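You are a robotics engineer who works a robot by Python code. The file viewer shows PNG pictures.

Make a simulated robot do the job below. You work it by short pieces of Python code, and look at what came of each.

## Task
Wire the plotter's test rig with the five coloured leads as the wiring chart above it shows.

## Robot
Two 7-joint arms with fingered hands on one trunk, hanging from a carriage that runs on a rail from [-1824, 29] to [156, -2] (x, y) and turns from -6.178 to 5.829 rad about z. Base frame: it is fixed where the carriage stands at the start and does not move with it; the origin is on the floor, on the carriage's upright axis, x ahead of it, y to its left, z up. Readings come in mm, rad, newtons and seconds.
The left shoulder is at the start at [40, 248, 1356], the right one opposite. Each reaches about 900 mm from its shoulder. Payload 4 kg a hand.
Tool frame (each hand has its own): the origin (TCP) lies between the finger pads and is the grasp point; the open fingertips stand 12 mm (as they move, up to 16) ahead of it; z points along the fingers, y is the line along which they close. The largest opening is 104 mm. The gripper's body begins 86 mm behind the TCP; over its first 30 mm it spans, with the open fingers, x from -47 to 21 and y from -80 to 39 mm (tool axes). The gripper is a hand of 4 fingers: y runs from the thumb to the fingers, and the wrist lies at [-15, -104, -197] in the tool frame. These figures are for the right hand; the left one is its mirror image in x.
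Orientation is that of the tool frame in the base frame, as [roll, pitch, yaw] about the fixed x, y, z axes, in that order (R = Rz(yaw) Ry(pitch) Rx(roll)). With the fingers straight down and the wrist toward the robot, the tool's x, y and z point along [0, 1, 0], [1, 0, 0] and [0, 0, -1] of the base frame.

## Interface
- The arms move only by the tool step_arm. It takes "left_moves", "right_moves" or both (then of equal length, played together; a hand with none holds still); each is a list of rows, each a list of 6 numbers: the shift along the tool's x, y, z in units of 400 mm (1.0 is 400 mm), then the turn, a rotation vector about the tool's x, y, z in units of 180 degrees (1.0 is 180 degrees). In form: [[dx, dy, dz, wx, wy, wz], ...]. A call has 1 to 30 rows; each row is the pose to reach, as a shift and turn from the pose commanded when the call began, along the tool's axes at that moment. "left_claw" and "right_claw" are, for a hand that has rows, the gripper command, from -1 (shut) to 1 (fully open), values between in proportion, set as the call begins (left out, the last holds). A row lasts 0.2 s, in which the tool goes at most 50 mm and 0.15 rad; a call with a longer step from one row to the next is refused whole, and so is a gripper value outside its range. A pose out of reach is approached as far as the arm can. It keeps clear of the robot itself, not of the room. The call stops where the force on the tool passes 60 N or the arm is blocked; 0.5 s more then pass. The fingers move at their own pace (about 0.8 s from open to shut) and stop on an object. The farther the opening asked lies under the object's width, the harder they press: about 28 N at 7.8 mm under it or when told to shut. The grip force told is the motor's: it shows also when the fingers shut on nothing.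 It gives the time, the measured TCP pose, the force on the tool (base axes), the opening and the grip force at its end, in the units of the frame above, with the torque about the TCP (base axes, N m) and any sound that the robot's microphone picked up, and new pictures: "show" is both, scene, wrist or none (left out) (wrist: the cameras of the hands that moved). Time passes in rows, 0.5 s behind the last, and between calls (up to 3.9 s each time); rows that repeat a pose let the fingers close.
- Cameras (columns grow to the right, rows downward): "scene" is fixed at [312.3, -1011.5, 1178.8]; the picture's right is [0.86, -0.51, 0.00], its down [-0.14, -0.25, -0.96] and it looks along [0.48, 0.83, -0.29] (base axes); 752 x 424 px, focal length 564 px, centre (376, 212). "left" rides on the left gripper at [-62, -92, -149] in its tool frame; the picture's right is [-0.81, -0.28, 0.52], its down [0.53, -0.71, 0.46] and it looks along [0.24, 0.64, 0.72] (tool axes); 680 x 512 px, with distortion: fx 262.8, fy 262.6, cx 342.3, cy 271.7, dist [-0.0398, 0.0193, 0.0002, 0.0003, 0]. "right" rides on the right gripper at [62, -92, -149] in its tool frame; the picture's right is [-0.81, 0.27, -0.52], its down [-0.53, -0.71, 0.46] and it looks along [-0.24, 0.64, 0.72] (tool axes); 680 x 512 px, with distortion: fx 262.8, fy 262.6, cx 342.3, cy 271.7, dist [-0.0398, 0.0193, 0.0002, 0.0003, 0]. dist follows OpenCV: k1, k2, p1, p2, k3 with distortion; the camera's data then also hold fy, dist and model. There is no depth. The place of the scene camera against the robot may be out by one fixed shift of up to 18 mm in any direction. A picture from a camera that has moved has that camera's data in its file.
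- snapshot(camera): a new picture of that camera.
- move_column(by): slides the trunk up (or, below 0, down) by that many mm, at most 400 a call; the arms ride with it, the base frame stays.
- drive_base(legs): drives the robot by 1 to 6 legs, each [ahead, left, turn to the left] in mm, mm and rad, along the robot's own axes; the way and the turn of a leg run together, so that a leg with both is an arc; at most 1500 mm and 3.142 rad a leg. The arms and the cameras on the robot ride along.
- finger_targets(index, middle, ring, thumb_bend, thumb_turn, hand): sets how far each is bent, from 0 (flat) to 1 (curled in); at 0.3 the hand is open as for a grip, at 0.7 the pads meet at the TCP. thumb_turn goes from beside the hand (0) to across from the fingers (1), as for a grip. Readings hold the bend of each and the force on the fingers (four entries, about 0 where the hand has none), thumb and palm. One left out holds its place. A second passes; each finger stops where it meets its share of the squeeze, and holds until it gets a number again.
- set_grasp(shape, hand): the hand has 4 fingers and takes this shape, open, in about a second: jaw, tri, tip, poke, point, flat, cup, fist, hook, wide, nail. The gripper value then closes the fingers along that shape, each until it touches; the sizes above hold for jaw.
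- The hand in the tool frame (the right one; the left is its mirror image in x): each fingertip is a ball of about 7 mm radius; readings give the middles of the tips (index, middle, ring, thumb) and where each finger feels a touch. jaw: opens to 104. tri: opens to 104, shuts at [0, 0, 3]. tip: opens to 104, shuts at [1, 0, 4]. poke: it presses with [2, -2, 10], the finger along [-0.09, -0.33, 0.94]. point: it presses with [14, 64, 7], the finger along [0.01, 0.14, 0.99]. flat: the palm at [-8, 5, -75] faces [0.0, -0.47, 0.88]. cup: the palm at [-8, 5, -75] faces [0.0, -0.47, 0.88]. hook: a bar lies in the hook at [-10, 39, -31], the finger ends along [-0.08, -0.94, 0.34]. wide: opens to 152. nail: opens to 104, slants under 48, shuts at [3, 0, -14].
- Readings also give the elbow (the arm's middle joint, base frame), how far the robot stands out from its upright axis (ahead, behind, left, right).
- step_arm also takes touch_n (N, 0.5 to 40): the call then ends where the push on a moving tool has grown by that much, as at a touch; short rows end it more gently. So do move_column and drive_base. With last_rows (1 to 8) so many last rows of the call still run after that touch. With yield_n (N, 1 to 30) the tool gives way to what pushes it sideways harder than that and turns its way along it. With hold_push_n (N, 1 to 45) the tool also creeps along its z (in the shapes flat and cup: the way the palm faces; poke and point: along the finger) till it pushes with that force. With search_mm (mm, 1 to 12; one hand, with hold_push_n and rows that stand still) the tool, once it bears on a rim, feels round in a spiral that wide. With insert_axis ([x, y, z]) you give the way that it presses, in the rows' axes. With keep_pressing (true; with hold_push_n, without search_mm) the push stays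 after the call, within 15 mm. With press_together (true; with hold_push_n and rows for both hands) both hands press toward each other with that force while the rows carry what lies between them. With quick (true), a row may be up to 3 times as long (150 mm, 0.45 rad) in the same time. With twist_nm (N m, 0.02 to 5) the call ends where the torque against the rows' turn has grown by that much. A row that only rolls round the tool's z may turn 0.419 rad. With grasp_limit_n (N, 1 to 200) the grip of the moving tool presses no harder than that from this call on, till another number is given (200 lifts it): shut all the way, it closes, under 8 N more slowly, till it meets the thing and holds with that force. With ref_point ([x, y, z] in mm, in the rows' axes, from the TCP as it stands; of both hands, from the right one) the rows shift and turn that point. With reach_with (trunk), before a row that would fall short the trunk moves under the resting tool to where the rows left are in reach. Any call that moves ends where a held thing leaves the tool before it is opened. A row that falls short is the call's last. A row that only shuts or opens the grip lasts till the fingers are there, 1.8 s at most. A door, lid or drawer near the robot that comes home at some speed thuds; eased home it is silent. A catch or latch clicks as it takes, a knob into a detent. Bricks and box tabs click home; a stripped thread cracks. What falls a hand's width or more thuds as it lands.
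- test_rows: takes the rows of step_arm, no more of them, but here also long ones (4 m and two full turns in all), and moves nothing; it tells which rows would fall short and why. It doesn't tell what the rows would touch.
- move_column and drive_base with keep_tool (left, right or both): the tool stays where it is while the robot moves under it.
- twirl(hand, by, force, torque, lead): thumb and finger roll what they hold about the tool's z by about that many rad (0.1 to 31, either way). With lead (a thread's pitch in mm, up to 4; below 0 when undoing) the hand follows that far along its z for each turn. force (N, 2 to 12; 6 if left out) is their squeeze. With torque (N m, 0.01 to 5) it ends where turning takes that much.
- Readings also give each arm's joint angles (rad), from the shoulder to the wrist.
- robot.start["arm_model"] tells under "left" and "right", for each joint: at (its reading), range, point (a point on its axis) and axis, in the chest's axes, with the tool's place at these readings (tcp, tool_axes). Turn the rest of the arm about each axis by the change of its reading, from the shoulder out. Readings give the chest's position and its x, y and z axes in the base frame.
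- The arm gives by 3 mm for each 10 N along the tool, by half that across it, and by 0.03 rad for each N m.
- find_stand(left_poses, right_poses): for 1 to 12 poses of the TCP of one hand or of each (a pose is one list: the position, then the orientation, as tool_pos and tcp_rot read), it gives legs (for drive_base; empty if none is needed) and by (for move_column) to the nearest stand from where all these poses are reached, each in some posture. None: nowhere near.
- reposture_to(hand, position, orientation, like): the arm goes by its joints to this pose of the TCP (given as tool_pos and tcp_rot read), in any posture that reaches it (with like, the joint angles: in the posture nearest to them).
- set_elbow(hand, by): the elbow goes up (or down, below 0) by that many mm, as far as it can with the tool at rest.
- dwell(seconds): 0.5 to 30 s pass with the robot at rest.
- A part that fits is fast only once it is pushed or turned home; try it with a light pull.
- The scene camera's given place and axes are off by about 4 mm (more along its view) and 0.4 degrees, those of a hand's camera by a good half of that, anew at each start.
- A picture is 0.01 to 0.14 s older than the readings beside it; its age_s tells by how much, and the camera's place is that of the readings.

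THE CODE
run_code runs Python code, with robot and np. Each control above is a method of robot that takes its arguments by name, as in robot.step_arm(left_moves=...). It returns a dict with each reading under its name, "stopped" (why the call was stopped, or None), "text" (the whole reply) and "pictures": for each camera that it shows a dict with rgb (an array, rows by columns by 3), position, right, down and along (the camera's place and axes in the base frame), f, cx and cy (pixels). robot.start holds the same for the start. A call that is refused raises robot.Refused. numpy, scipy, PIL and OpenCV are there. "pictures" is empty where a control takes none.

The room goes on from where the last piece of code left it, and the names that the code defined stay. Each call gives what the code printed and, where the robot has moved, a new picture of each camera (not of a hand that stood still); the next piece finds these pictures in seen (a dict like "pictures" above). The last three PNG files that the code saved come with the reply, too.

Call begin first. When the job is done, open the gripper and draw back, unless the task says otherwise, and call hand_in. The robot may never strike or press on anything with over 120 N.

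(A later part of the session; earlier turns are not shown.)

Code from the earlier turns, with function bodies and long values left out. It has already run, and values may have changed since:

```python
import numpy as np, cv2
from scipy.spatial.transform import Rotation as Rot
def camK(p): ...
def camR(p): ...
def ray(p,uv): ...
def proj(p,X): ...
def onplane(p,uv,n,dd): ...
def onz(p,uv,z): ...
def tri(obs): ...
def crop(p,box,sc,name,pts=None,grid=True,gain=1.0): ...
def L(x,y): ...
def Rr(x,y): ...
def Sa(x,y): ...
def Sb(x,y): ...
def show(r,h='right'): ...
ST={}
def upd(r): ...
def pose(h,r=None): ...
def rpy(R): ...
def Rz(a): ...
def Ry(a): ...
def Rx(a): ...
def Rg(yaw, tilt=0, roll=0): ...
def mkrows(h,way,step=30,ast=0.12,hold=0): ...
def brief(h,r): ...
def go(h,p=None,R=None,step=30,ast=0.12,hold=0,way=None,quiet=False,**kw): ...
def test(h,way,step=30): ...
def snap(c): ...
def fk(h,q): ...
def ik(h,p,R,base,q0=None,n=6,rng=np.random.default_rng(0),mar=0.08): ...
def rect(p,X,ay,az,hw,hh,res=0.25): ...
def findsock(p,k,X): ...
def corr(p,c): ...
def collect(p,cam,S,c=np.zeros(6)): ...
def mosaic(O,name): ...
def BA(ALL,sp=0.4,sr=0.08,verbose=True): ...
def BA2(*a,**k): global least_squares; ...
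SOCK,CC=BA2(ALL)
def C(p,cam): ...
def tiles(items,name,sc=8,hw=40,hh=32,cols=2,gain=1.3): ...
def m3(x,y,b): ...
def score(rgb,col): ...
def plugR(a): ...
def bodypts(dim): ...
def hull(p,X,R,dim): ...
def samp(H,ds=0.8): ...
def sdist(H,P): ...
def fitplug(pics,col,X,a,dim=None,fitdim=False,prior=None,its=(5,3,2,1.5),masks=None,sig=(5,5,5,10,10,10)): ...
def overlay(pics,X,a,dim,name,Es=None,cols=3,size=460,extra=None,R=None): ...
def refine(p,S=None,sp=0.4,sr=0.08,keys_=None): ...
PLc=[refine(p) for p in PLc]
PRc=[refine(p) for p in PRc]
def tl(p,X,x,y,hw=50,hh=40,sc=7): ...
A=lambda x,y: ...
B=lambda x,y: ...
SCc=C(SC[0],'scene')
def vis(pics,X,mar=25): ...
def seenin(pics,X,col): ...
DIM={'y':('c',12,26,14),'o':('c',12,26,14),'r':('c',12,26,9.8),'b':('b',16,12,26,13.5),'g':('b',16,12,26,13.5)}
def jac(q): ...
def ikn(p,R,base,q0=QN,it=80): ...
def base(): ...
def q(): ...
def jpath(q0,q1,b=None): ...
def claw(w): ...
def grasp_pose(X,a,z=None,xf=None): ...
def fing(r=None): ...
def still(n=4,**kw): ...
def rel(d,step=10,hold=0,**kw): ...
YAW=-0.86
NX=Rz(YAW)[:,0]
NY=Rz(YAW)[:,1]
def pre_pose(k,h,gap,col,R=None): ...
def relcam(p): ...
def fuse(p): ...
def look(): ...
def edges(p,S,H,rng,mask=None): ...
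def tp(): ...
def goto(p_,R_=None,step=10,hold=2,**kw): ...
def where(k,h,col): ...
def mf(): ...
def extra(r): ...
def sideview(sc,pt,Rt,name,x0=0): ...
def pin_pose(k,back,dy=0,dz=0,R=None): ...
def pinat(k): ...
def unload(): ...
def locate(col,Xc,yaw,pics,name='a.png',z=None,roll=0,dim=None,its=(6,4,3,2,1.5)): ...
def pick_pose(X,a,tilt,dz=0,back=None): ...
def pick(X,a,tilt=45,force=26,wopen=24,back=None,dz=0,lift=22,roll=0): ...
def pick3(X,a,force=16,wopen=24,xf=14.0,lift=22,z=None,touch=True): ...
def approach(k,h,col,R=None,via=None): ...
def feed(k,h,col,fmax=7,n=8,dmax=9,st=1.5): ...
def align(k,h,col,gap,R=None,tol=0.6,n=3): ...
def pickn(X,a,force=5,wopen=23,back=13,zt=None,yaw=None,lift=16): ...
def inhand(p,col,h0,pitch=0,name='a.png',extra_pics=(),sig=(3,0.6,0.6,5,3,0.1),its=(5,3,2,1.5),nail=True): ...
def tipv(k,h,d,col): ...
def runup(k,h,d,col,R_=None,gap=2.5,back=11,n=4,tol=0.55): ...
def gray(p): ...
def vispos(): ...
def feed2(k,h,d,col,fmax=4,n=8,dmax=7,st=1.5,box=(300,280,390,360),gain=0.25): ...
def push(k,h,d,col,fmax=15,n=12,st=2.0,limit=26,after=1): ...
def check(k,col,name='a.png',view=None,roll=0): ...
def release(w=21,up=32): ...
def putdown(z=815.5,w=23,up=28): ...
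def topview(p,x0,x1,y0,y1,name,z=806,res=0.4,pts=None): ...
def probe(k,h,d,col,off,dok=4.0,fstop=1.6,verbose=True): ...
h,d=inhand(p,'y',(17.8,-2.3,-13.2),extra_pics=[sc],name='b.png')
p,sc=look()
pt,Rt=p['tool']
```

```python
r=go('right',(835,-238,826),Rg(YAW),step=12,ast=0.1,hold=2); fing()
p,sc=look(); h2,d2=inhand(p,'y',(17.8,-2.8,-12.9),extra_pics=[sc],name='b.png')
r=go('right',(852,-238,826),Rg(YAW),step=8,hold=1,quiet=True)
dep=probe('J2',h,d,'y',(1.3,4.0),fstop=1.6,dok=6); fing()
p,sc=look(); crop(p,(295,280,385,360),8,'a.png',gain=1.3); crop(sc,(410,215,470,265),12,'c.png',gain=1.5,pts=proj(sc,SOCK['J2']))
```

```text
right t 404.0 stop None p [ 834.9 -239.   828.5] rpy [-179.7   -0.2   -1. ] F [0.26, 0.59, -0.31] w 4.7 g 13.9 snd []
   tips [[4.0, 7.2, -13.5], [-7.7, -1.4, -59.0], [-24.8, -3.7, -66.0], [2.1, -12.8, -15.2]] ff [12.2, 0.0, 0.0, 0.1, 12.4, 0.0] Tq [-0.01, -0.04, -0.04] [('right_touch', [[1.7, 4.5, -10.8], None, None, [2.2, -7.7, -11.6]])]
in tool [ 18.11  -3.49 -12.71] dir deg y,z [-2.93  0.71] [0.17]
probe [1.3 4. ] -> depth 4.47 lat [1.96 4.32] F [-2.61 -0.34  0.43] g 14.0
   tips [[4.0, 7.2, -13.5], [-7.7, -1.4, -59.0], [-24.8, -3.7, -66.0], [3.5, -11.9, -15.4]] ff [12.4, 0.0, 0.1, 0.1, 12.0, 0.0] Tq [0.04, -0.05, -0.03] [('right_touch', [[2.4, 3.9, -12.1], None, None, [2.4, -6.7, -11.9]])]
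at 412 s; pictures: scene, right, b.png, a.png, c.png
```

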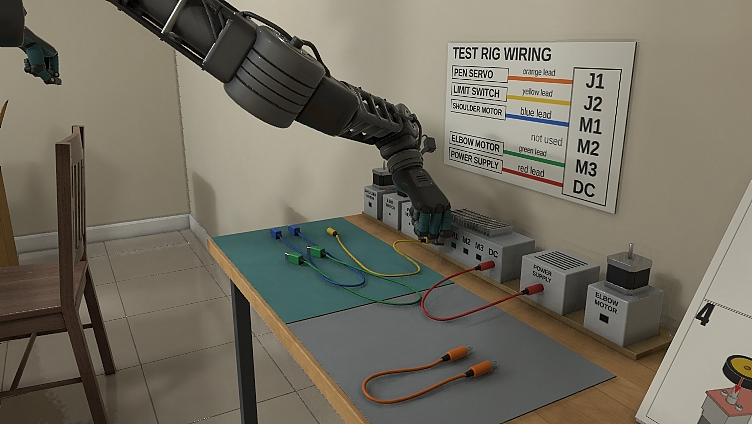

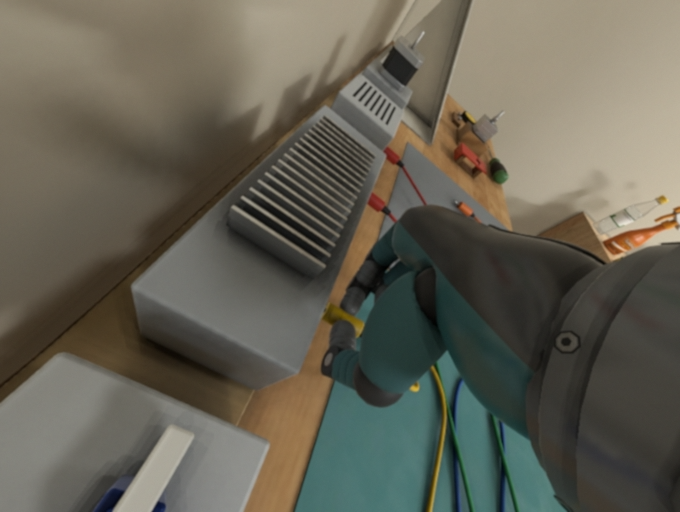

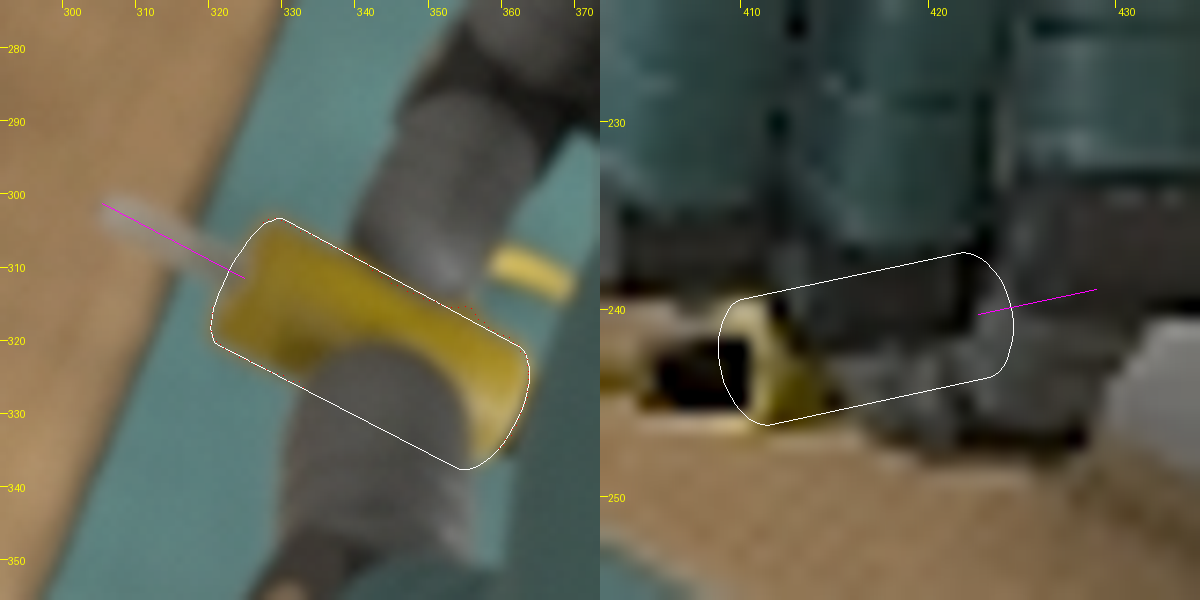

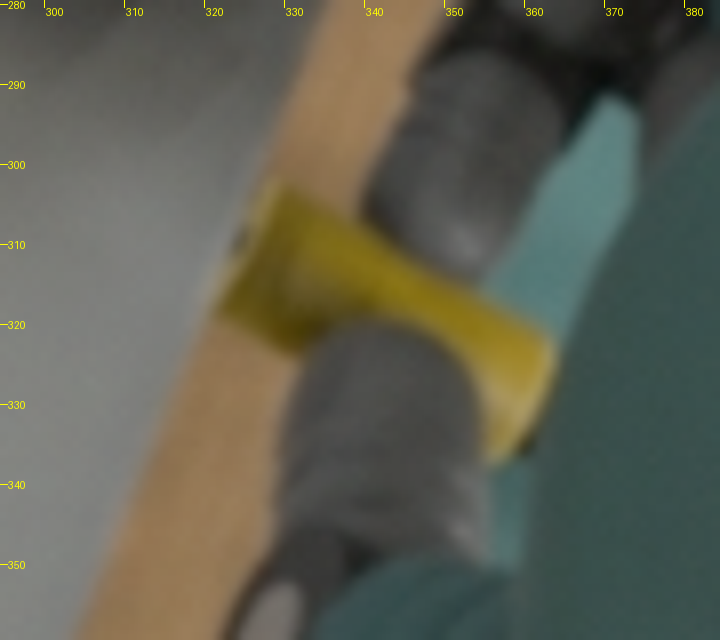

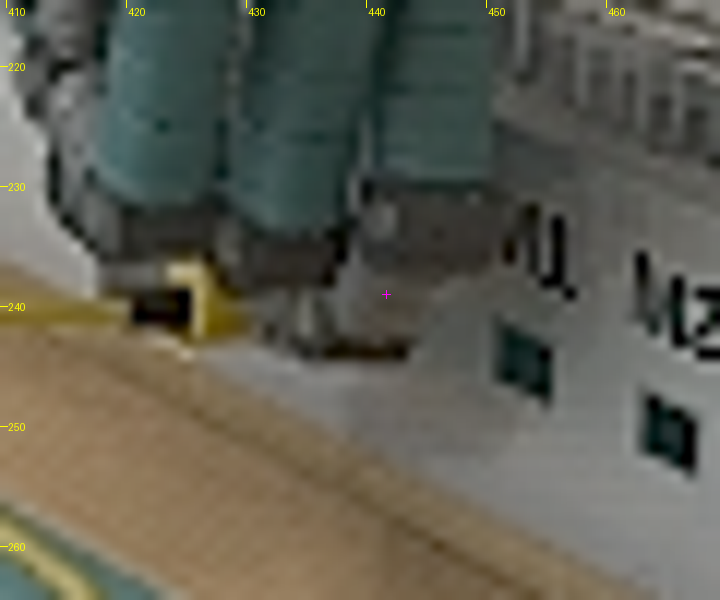

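```python
def setplug(tip,pinch,col):
    d=np.array(tip,float)-np.array(pinch,float); d/=np.linalg.norm(d); return np.array(tip)-d*DIM[col][-1],d
def level(k,h,d,col,roll=0):
    # rotate the tool about the pin's tip so that the plug's axis lies along the socket's
    pf,Rf=tp(); tipt=np.array(h)+np.array(d)*DIM[col][-1]; tipw=pf+Rf@tipt; dw=Rf@d
    ax=np.cross(dw,NX); Rn=Rot.from_rotvec(ax).as_matrix()@Rf
    return goto(tipw-Rn@tipt,Rn,step=2,ast=0.04)
h,d=setplug((31.8,-1.9,-8.5),(4.5,-2.2,-12.3),'y'); print(tipv('J2',h,d,'y'))
r=level('J2',h,d,'y'); print(tipv('J2',h,d,'y')); fing()
push('J2',h,d,'y',fmax=9,n=4,limit=22); fing()
```

```text
[ 4.51  0.33 -0.47]
right t 413.7 stop None p [ 867.2 -238.7  823.8] rpy [-179.8   -7.6   -0.3] F [-0.83, 0.24, 0.92] w 4.7 g 14.4 snd []
[ 3.62  0.45 -0.57]
   tips [[4.0, 7.2, -13.5], [-7.7, -1.4, -59.0], [-24.8, -3.7, -66.0], [3.5, -11.9, -15.4]] ff [12.4, 0.1, 0.0, 0.0, 12.6, 0.1] Tq [0.02, 0.0, 0.0] [('right_touch', [[3.6, 4.0, -11.8], None, None, [1.4, -6.6, -12.5]])]
0 tip [ 4.88 -0.63 -1.22] F [-4.42 -0.85  0.82] w 4.3 g 21.5 None None [4.0, 7.2, -13.5] [3.5, -11.9, -15.4]
1 tip [ 8.01 -1.62 -1.26] F [-2.93 -1.37  0.03] w 4.1 g 21.9 None None [4.0, 7.2, -13.5] [3.5, -11.9, -15.4]
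2 tip [ 8.77 -1.01 -0.74] F [-5.26 -1.78  1.57] w 4.1 g 22.1 None None [4.0, 7.2, -13.5] [3.5, -11.9, -15.4]
3 tip [ 8.49 -0.23 -0.57] F [-7.45 -1.91  1.36] w 4.1 g 21.8 None None [4.0, 7.2, -13.5] [1.6, -12.0, -14.9]
   tips [[4.0, 7.2, -13.5], [-7.7, -1.4, -59.0], [-24.8, -3.7, -66.0], [1.6, -12.0, -14.9]] ff [20.7, 0.0, 0.0, 0.0, 19.6, 0.0] Tq [0.01, -0.12, -0.02] [('right_touch', [[4.1, 3.5, -11.8], None, None, [1.0, -6.6, -11.4]])]
at 418 s; pictures: scene, right
```

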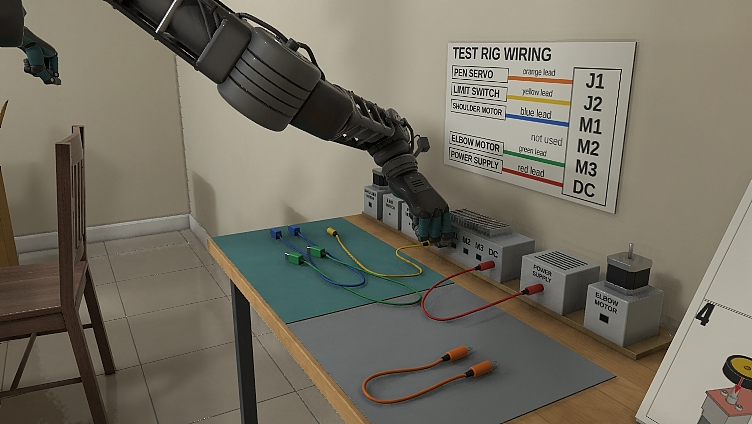

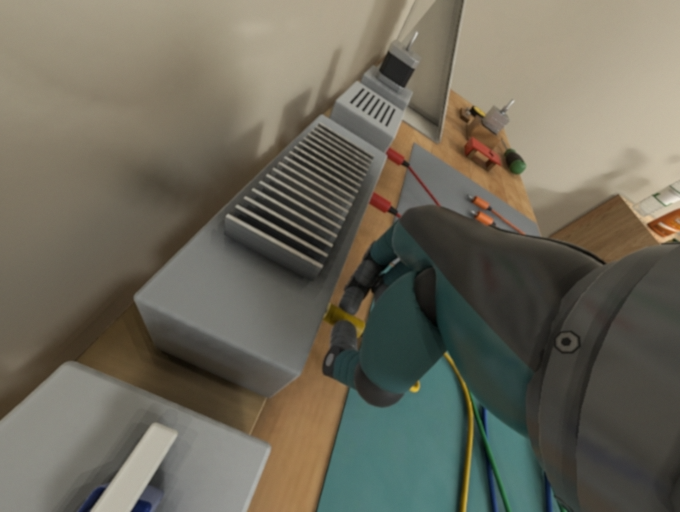

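```python
def push(k,h,d,col,fmax=15,n=12,st=2.0,limit=26,after=1,kf=0.3,kp=0.12):
    snapd=False; left=after
    for i in range(n):
        v=tipv(k,h,d,col); F_=np.array(ST.get('right_mean force',ST['right_force']))
        r=rel(NX*st+NY*np.clip(-v[1]*kp+kf*(F_@NY),-.7,.7)+np.array([0,0,np.clip(-v[2]*kp+kf*F_[2],-.7,.7)]),step=1.5,hold=3,quiet=True,grasp_limit_n=limit)
        v=tipv(k,h,d,col); F_=np.array(r.get('right_mean force',r['right_force'])); tips=r['right_fingertips']
        print(i,'tip',v,'F',F_,'w',r['right_grip_width'],'g',r['right_grip_force'],r['stopped'],r.get('heard'),tips[0],tips[3])
        if r.get('heard'): snapd=True
        if snapd:
            if left==0: break
            left-=1
        if r['stopped'] or -F_@NX>fmax: break
    return snapd
push('J2',h,d,'y',fmax=15,n=9,limit=26); fing()
```

```text
0 tip [10.42 -0.48 -0.03] F [-7.83 -0.64  0.95] w 3.8 g 26.4 None None [4.0, 7.2, -13.5] [1.6, -12.0, -14.9]
1 tip [10.95 -0.12 -0.12] F [-9.82 -0.24  1.93] w 3.8 g 26.1 None None [4.0, 7.2, -13.5] [1.6, -12.0, -14.9]
2 tip [12.03 -1.18 -0.21] F [-12.19  -0.53   1.72] w 3.4 g 26.1 None None [4.6, 8.7, -12.9] [1.6, -12.0, -14.9]
3 tip [15.34 -0.63 -0.49] F [-8.68 -0.45  0.34] w 3.5 g 26.3 None snap [4.6, 8.7, -12.9] [1.6, -12.0, -14.9]
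4 tip [16.78 -0.71  0.42] F [-11.5   -0.28   1.67] w 3.5 g 25.9 None None [4.6, 8.7, -12.9] [1.6, -12.0, -14.9]
   tips [[4.6, 8.7, -12.9], [-7.7, -1.4, -59.0], [-24.8, -3.7, -66.0], [1.6, -12.0, -14.9]] ff [24.1, 0.1, 0.0, 0.1, 24.5, 0.0] Tq [0.0, -0.15, 0.06] [('right_touch', [[3.5, 4.1, -11.0], None, None, [2.9, -6.8, -11.4]])]
at 424 s; pictures: scene, right
```

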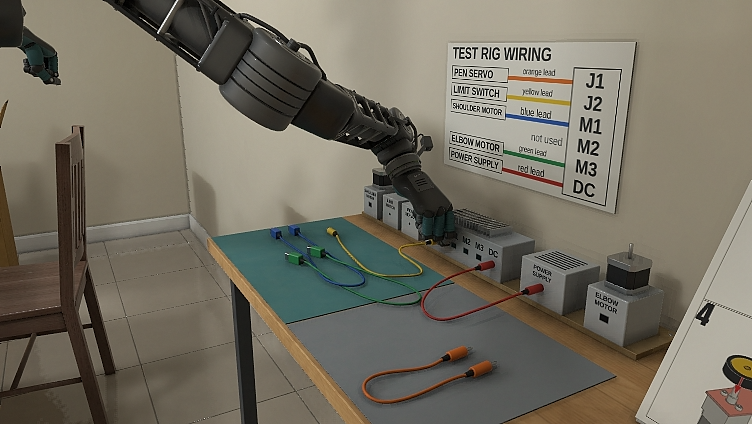

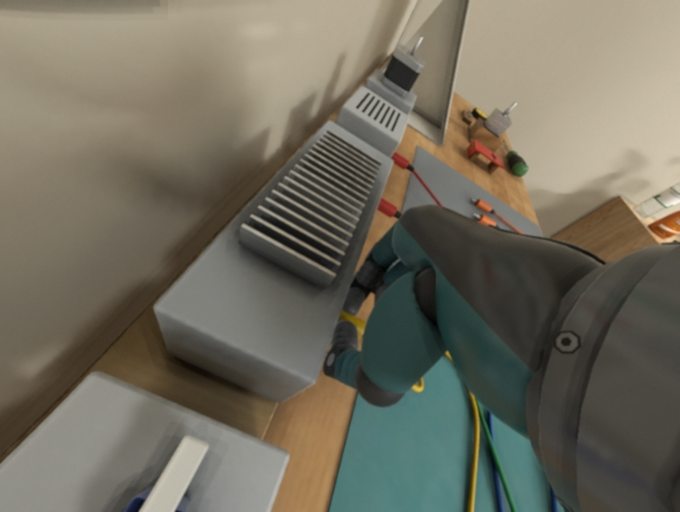

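```python
release()
check('J2','y',view=((800,-270,875),Rg(30,10))); q()
r=go('right',(785,-85,850),Rg(85),step=30,hold=3,claw=claw(23)); q()
p,sc=look(); p=refine(p)
Xy2,ay2=locate('y',(779,-22),88,[p,sc],'b.png')
```

```text
right t 424.7 stop None p [ 879.9 -238.1  825.4] rpy [-180.    -7.4   -0.4] F [-4.11, 0.07, -2.27] w 2.7 g 25.9 snd []
right t 425.7 stop None p [ 879.5 -238.   825.6] rpy [-180.    -7.5   -0.3] F [-2.68, -0.19, -3.29] w 2.6 g 26.5 snd []
right t 427.3 stop None p [ 881.3 -239.6  826.7] rpy [-179.9   -7.6   -0.4] F [-1.0, -0.03, -0.38] w 21.9 g 0.1 snd []
right t 428.8 stop None p [ 872.9 -238.3  859.1] rpy [-179.9   -7.6   -0.4] F [-0.3, 0.1, -0.3] w 21.9 g 0.0 snd []
J2 front vs socket [ 0.21  0.09 -0.22] [-1.61 -1.32 -0.34] [0.13, 0.15]
   q [-0.948, 0.935, 0.517, 1.934, 0.344, -1.358, 2.112] el [463.1, -425.9, 1192.3] chest [151.3, -2.6, 1320.0]
right t 433.0 stop None p [786.7 -85.5 853.1] rpy [179.7  -0.3  85.3] F [0.22, 0.33, -0.3] w 21.9 g 0.2 snd []
   q [-0.569, 1.225, -0.044, 1.977, 0.279, -1.086, 1.656] el [551.2, -381.5, 1210.0] chest [150.6, -1.3, 1319.9]
plug front [777.76 -10.78 809.87] angles [89.22 -0.08  0.03] [0.2, 0.14]
at 433 s; pictures: scene, right, a.png, b.png
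```

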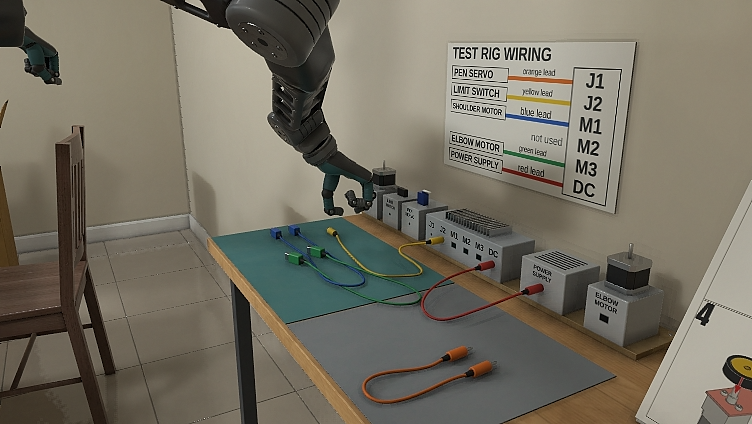

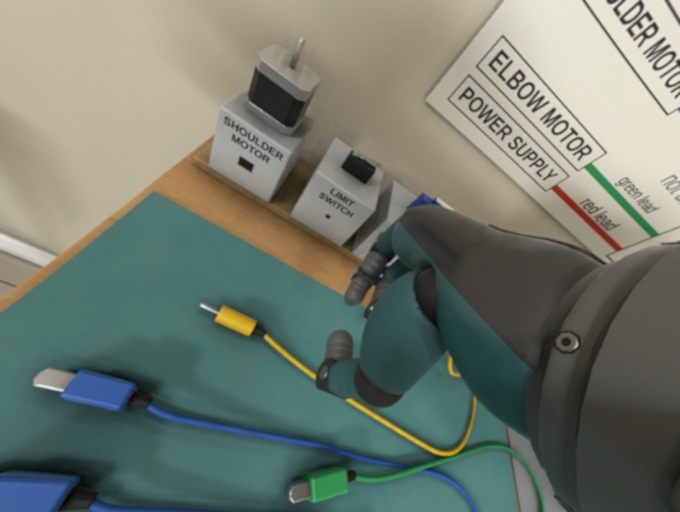

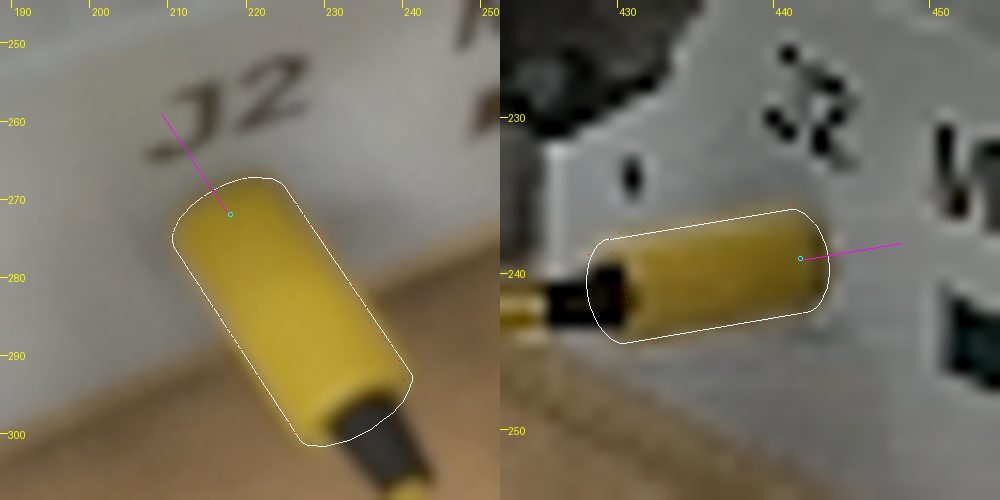

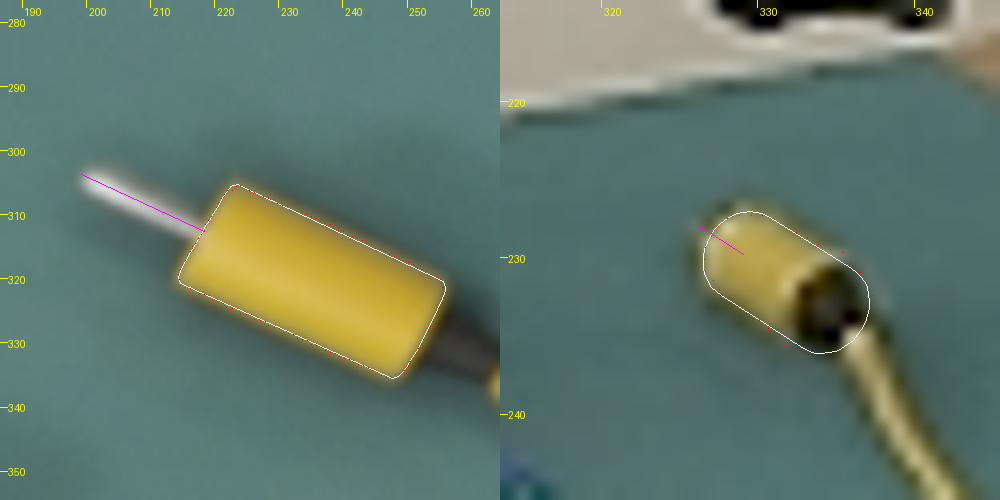

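```python
r=pickn(Xy2,ay2,back=14,force=6,lift=0)
p,sc=look(); pt,Rt=p['tool']; z0=pt[2]-809.8; print('plug z in tool by table',z0)
h0,d0=inhand(p,'y',(17.4,-1.8,z0),name='a.png',sig=(3,1.5,0.3,8,0.3,0.1))
r=rel((0,0,18),step=6,hold=1); fing()
r=go('right',way=[((800,-40,822),Rg(50)),((838,-54,824),Rg(YAW))],step=10,ast=0.08,hold=2); fing(); q()
p,sc=look(); h,d=inhand(p,'y',h0,extra_pics=[sc],name='b.png')
```

```text
right t 436.3 stop None p [777.7 -26.3 800.9] rpy [179.9   0.1  89.3] F [-0.2, 0.03, 0.17] w 21.9 g 0.0 snd []
   q [-0.22, 0.997, -0.335, 1.826, 0.145, -1.108, 1.513] el [539.5, -340.6, 1132.5] chest [150.2, -2.0, 1319.2]
right t 438.2 stop stopped in row 6 (right hand): the force on the tool changed by as much as was asked; the commanded pose now lies on the row's line, as far along as the tool got p [779.7 -26.6 794. ] rpy [179.8   0.1  89.4] F [0.2, 0.5, 1.3] w 23.3 g 0.1 snd []
   tips [[2.5, 18.0, -13.7], [-8.4, -4.3, -46.4], [-25.5, -7.3, -54.0], [2.0, -19.0, -15.1]] ff [1.2, 0.0, 0.1, 0.1, 0.0, 0.0] Tq [0.01, -0.01, 0.01] [('right_touch', [[5.5, 14.7, -6.9], None, None, None])]
   at [780.83 -26.25 795.41] aim [778.53 -28.19 796.3 ]
right t 440.7 stop None p [778.8 -28.2 795.1] rpy [179.8   0.1  89.3] F [0.75, -0.98, 2.85] w 7.5 g 6.5 snd []
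   tips [[3.9, 10.1, -13.9], [-8.9, -2.9, -58.2], [-24.5, -4.7, -65.9], [2.6, -13.5, -15.6]] ff [7.1, 0.1, 0.0, 0.1, 5.2, 0.1] Tq [0.04, -0.05, -0.03] [('right_touch', [[5.5, 7.0, -11.1], None, None, [2.9, -6.8, -14.2]])]
plug z in tool by table -14.92266634407622
in tool [ 17.84  -2.13 -14.91] dir deg y,z [-0.84 -0.  ] [0.25]
right t 441.7 stop None p [779.3 -27.3 812.7] rpy [179.9   0.1  89.4] F [-0.3, 0.5, -0.5] w 6.4 g 6.4 snd []
   tips [[4.1, 8.7, -13.3], [-8.9, -2.9, -58.2], [-24.5, -4.7, -65.9], [2.0, -13.2, -15.3]] ff [4.7, 0.1, 0.0, 0.0, 5.0, 0.1] Tq [0.01, -0.02, 0.0] [('right_touch', [[3.2, 4.9, -13.4], None, None, [3.0, -7.1, -13.8]])]
right t 446.5 stop None p [837.3 -55.1 822.6] rpy [-179.9   -0.2   -1. ] F [0.01, -0.12, 0.01] w 6.5 g 6.6 snd []
   tips [[4.1, 8.7, -13.3], [-8.9, -2.9, -58.2], [-24.2, -3.4, -66.2], [4.0, -13.1, -15.3]] ff [5.0, 0.0, 0.0, 0.1, 4.9, 0.0] Tq [0.0, -0.01, 0.02] [('right_touch', [[3.6, 5.0, -12.9], None, None, [3.5, -7.5, -14.2]])]
   q [0.316, 0.527, -0.122, 1.23, 0.045, -1.96, 2.239] el [555.8, -173.0, 1059.1] chest [150.3, -2.1, 1318.8]
in tool [ 18.16  -2.05 -14.84] dir deg y,z [ 0.97 -0.36] [0.18]
at 447 s; pictures: scene, right, a.png, b.png
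```

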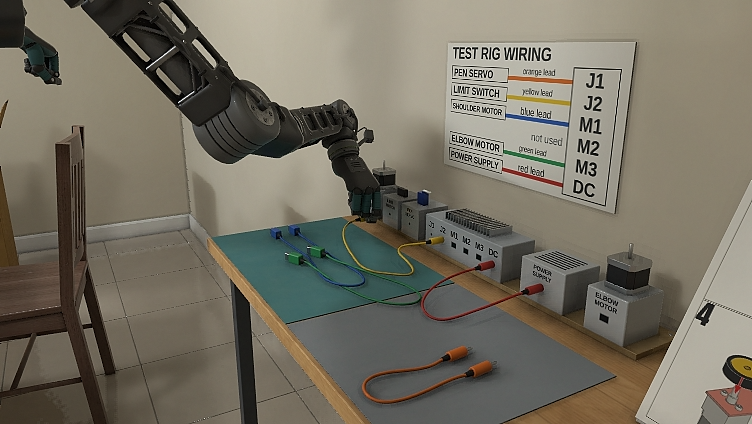

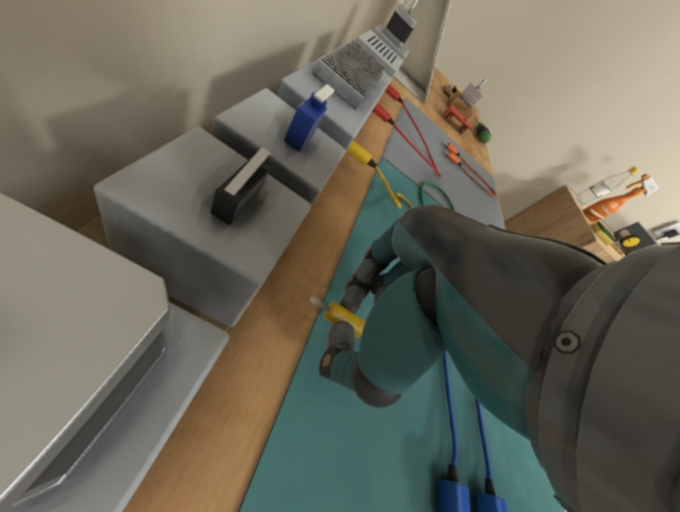

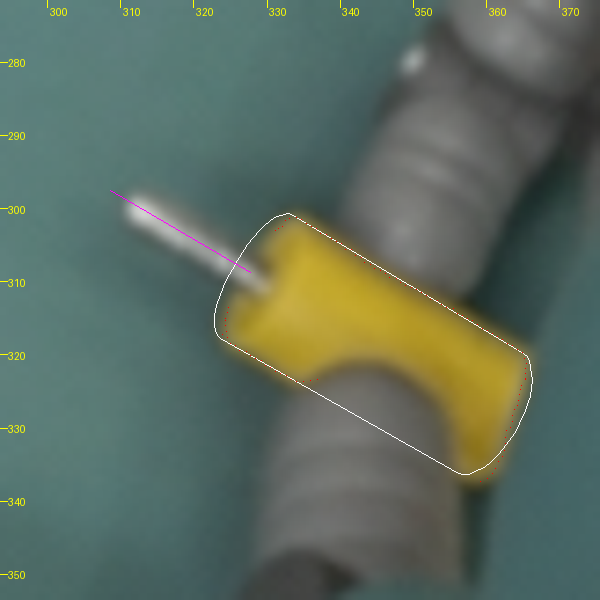

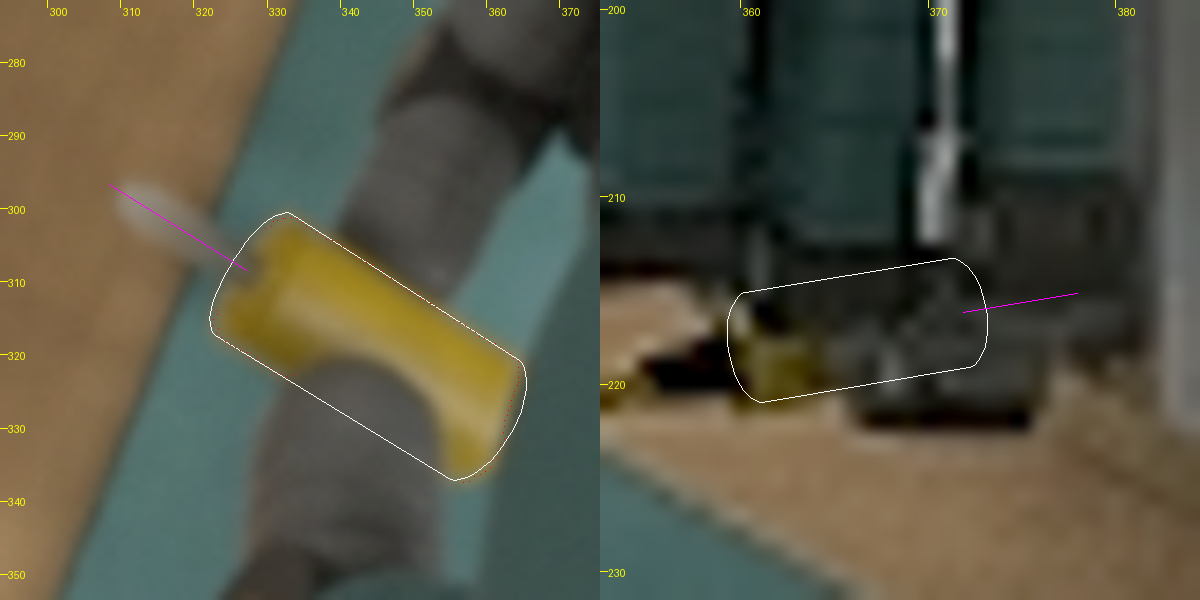

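```python
print('shaft top',tri([(PLc[4],(385.5,203.8)),(SCc,(383.3,160)),(PRc[0],(265,61))]))
h,d=inhand(p,'y',(17.7,-1.4,-13.7),extra_pics=[sc],name='b.png',sig=(3,0.8,0.4,5,2,0.1))
print(test('right',[(SOCK['LS']-Rg(YAW)@h,Rg(YAW))]))
crop(sc,(340,110,420,230),8,'a.png',gain=1.4)
```

```text
shaft top (array([932.3 ,  31.33, 931.69]), [[-0.4, -0.2], [0.0, -0.0], [-0.0, 0.6]])
in tool [ 17.59  -1.35 -13.7 ] dir deg y,z [ 0.84 -0.18] [0.19]
every row is in reach
right fingertips at the last pose, as now bent (base frame): [[883.0, -62.0, 837.0], [872.0, -50.0, 882.0], [855.0, -48.0, 890.0], [884.0, -40.0, 839.0]]
at 447 s; pictures: scene, b.png, a.png
```

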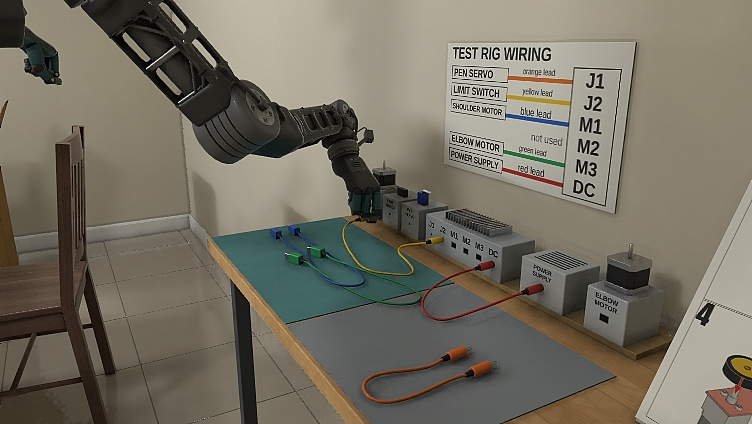

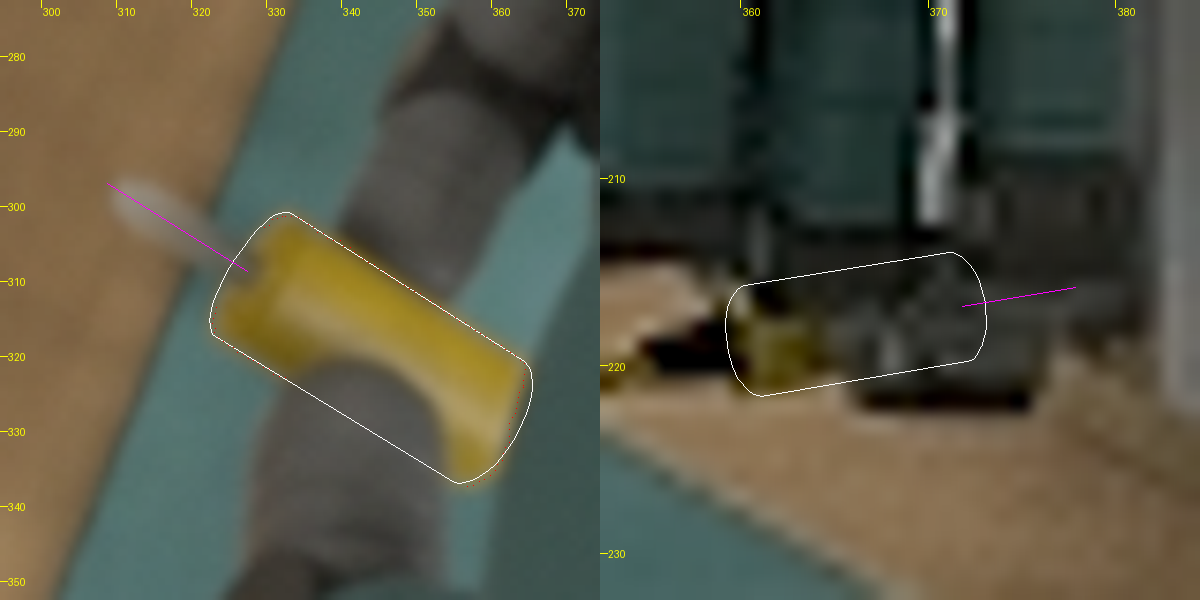

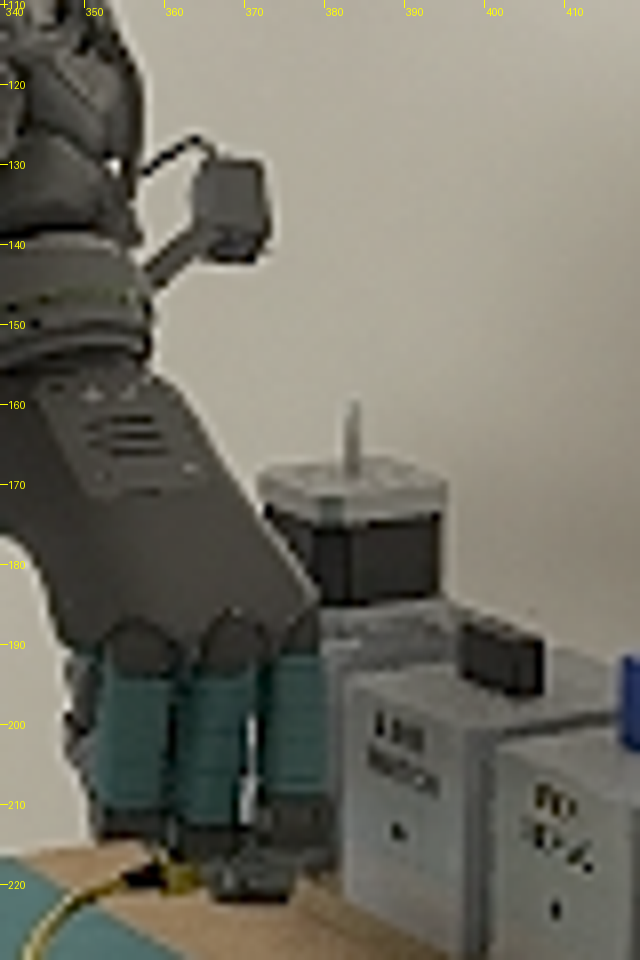

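```python
def findhole(k,h,d,col,offs,dok=2.6,R_=None,fstop=1.5):
    R_=Rg(YAW) if R_ is None else R_
    tipt=np.array(h)+np.array(d)*DIM[col][-1]
    if tipv(k,h,d,col)[0]<-6: r=goto(SOCK[k]-NX*9-R_@tipt,R_,quiet=True,step=10)
    for off in offs:
        dep=probe(k,h,d,col,off,fstop=fstop,dok=5)
        if dep is None: return None
        if dep>dok: return off
    return False
off=findhole('LS',h,d,'y',[(0,0),(-1.1,-1.7),(1.1,1.7)]); print(off); fing()
crop(snap('right'),(295,280,385,360),6,'a.png',gain=1.3)
```

```text
probe [0. 0.] -> depth 5.0 lat [-0.84  1.08] F [-1.24  0.03 -0.36] g 5.9
(0, 0)
   tips [[4.0, 8.8, -13.9], [-8.9, -2.9, -58.2], [-24.2, -3.4, -66.2], [3.7, -13.5, -14.9]] ff [5.6, 0.0, 0.1, 0.1, 5.2, 0.0] Tq [0.03, -0.01, 0.02] [('right_touch', [[3.9, 4.6, -13.4], None, None, [2.2, -7.3, -13.7]])]
at 455 s; pictures: scene, right, a.png
```

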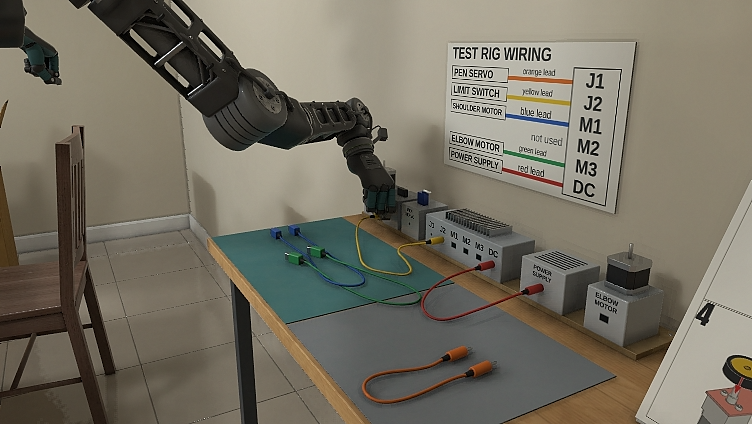

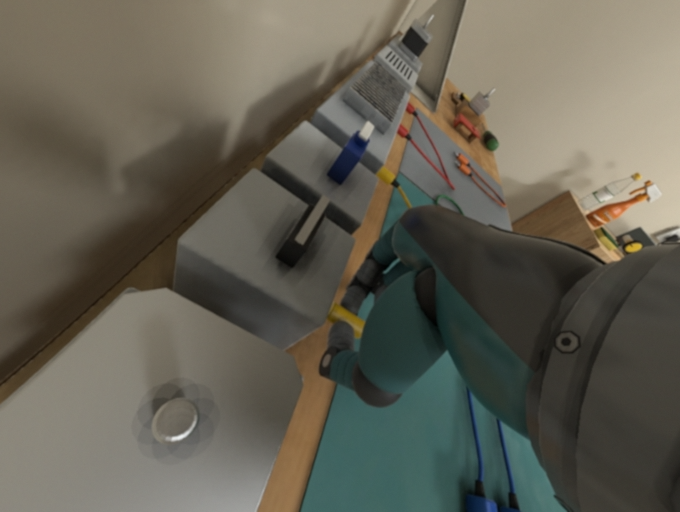

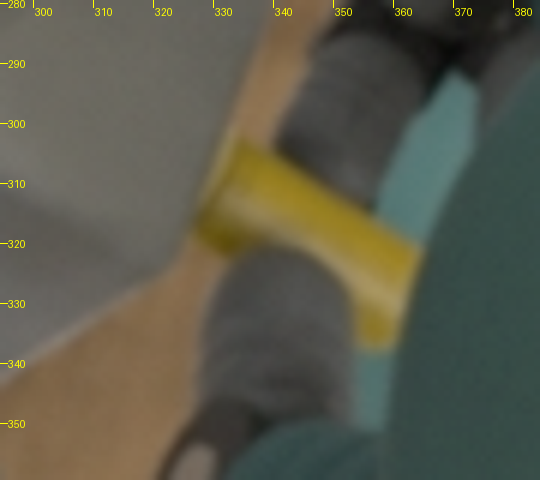

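```python
push('LS',h,d,'y',fmax=6,n=2,limit=14,st=1.5)
ok=push('LS',h,d,'y',fmax=16,n=12,limit=26); fing(); q()
```

```text
0 tip [ 5.79 -1.25  0.22] F [-1.96 -0.67 -0.18] w 5.3 g 13.2 None None [3.8, 9.1, -12.7] [3.0, -11.8, -15.6]
1 tip [ 6.67 -0.08 -0.34] F [-3.39 -0.54  0.35] w 5.5 g 13.9 None None [3.8, 9.1, -12.7] [3.0, -11.8, -15.6]
0 tip [ 8.97 -2.56  0.29] F [-3.3  -0.45  0.74] w 4.6 g 26.2 None None [3.8, 9.1, -12.7] [2.5, -10.8, -16.2]
1 tip [ 9.92 -1.62  0.1 ] F [-4.5  -1.23  0.31] w 4.6 g 25.9 None None [3.8, 9.1, -12.7] [2.8, -11.1, -15.5]
2 tip [10.43 -1.8  -0.06] F [-5.03 -0.02  0.37] w 4.6 g 26.2 None None [3.8, 9.1, -12.7] [2.8, -11.1, -15.5]
3 tip [11.74 -1.35 -0.59] F [-7.93 -0.45  1.45] w 4.7 g 26.4 None None [3.8, 9.1, -12.7] [2.6, -11.3, -15.8]
4 tip [13.16 -1.02  0.43] F [-10.02   0.9    1.25] w 4.6 g 26.0 None None [3.8, 9.1, -12.7] [2.6, -11.3, -15.8]
5 tip [16.02 -0.92  0.95] F [-10.1    0.01   1.21] w 5.0 g 25.6 None None [3.8, 9.1, -12.7] [2.6, -11.3, -15.8]
6 tip [17.88 -1.02  0.86] F [-9.37 -0.47  0.49] w 5.0 g 26.3 None snap [3.8, 9.1, -12.7] [2.6, -11.3, -15.8]
7 tip [18.3  -1.02  0.42] F [-13.36   0.32   2.75] w 4.9 g 26.1 None None [3.8, 9.1, -12.7] [2.6, -11.3, -15.8]
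   tips [[3.8, 9.1, -12.7], [-8.9, -2.9, -58.2], [-24.2, -3.4, -66.2], [2.6, -11.3, -15.8]] ff [24.6, 0.1, 0.1, 0.1, 24.0, 0.0] Tq [0.01, -0.21, 0.01] [('right_touch', [[3.5, 5.0, -11.4], None, None, [3.0, -6.8, -13.8]])]
   q [0.487, 0.531, -0.152, 0.976, 0.023, -1.857, 2.166] el [581.5, -142.8, 1083.1] chest [149.5, -3.2, 1318.9]
at 466 s; pictures: scene, right
```

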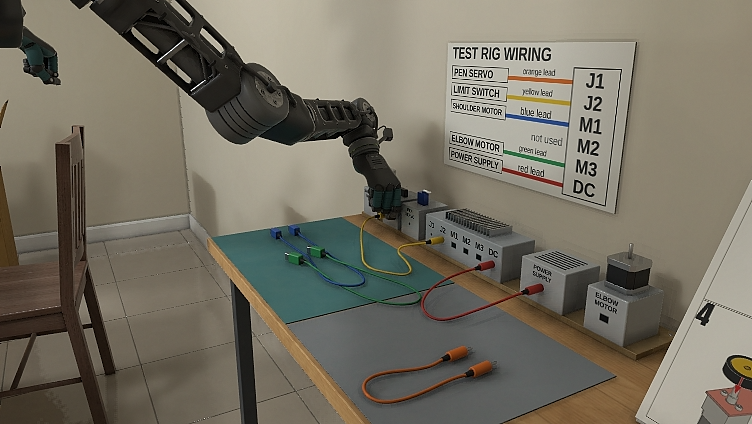

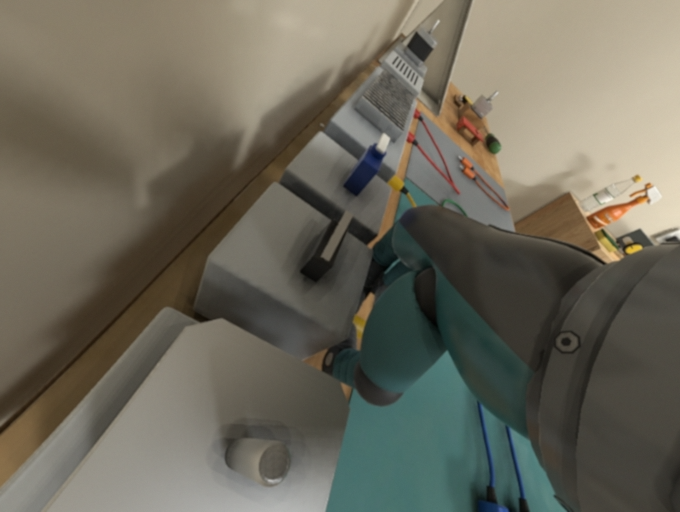

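```python
release()
check('LS','y',view=((810,-110,875),Rg(45,10))); q()
r=go('right',(720,-330,930),Rg(60),step=30,hold=2); q()
p,sc=look(); topview(sc,540,900,-640,90,'b.png',res=0.5)
```

```text
right t 467.3 stop None p [882.7 -54.9 824.6] rpy [-179.7    0.3   -1.1] F [-5.2, -0.73, 0.06] w 4.6 g 26.2 snd []
right t 468.4 stop None p [880.5 -53.8 824.6] rpy [-179.8    0.3   -1. ] F [-0.99, -0.03, -2.94] w 4.6 g 26.1 snd []
right t 470.0 stop None p [881.6 -55.1 825.1] rpy [-179.7    0.3   -1.1] F [-0.54, -0.14, -0.56] w 21.9 g 0.0 snd []
right t 471.6 stop None p [873.9 -56.6 856.7] rpy [-179.7    0.3   -1.1] F [-0.1, 0.1, -0.8] w 21.9 g 0.0 snd []
LS front vs socket [ 0.14 -0.07 -0.11] [-0.51 -0.52 -0.18] [0.15, 0.18]
   q [-0.389, 0.862, 0.096, 1.939, 0.159, -1.518, 1.906] el [502.4, -354.9, 1111.9] chest [150.7, -1.9, 1318.3]
right t 476.1 stop None p [ 716.4 -329.8  929.8] rpy [179.9   0.2  60. ] F [-0.15, -0.31, 0.28] w 21.9 g 0.0 snd []
   q [-0.925, 0.293, 0.915, 2.224, 0.314, -1.244, 0.958] el [282.7, -391.7, 1122.0] chest [150.4, -2.7, 1319.0]
at 476 s; pictures: scene, right, a.png, b.png
```

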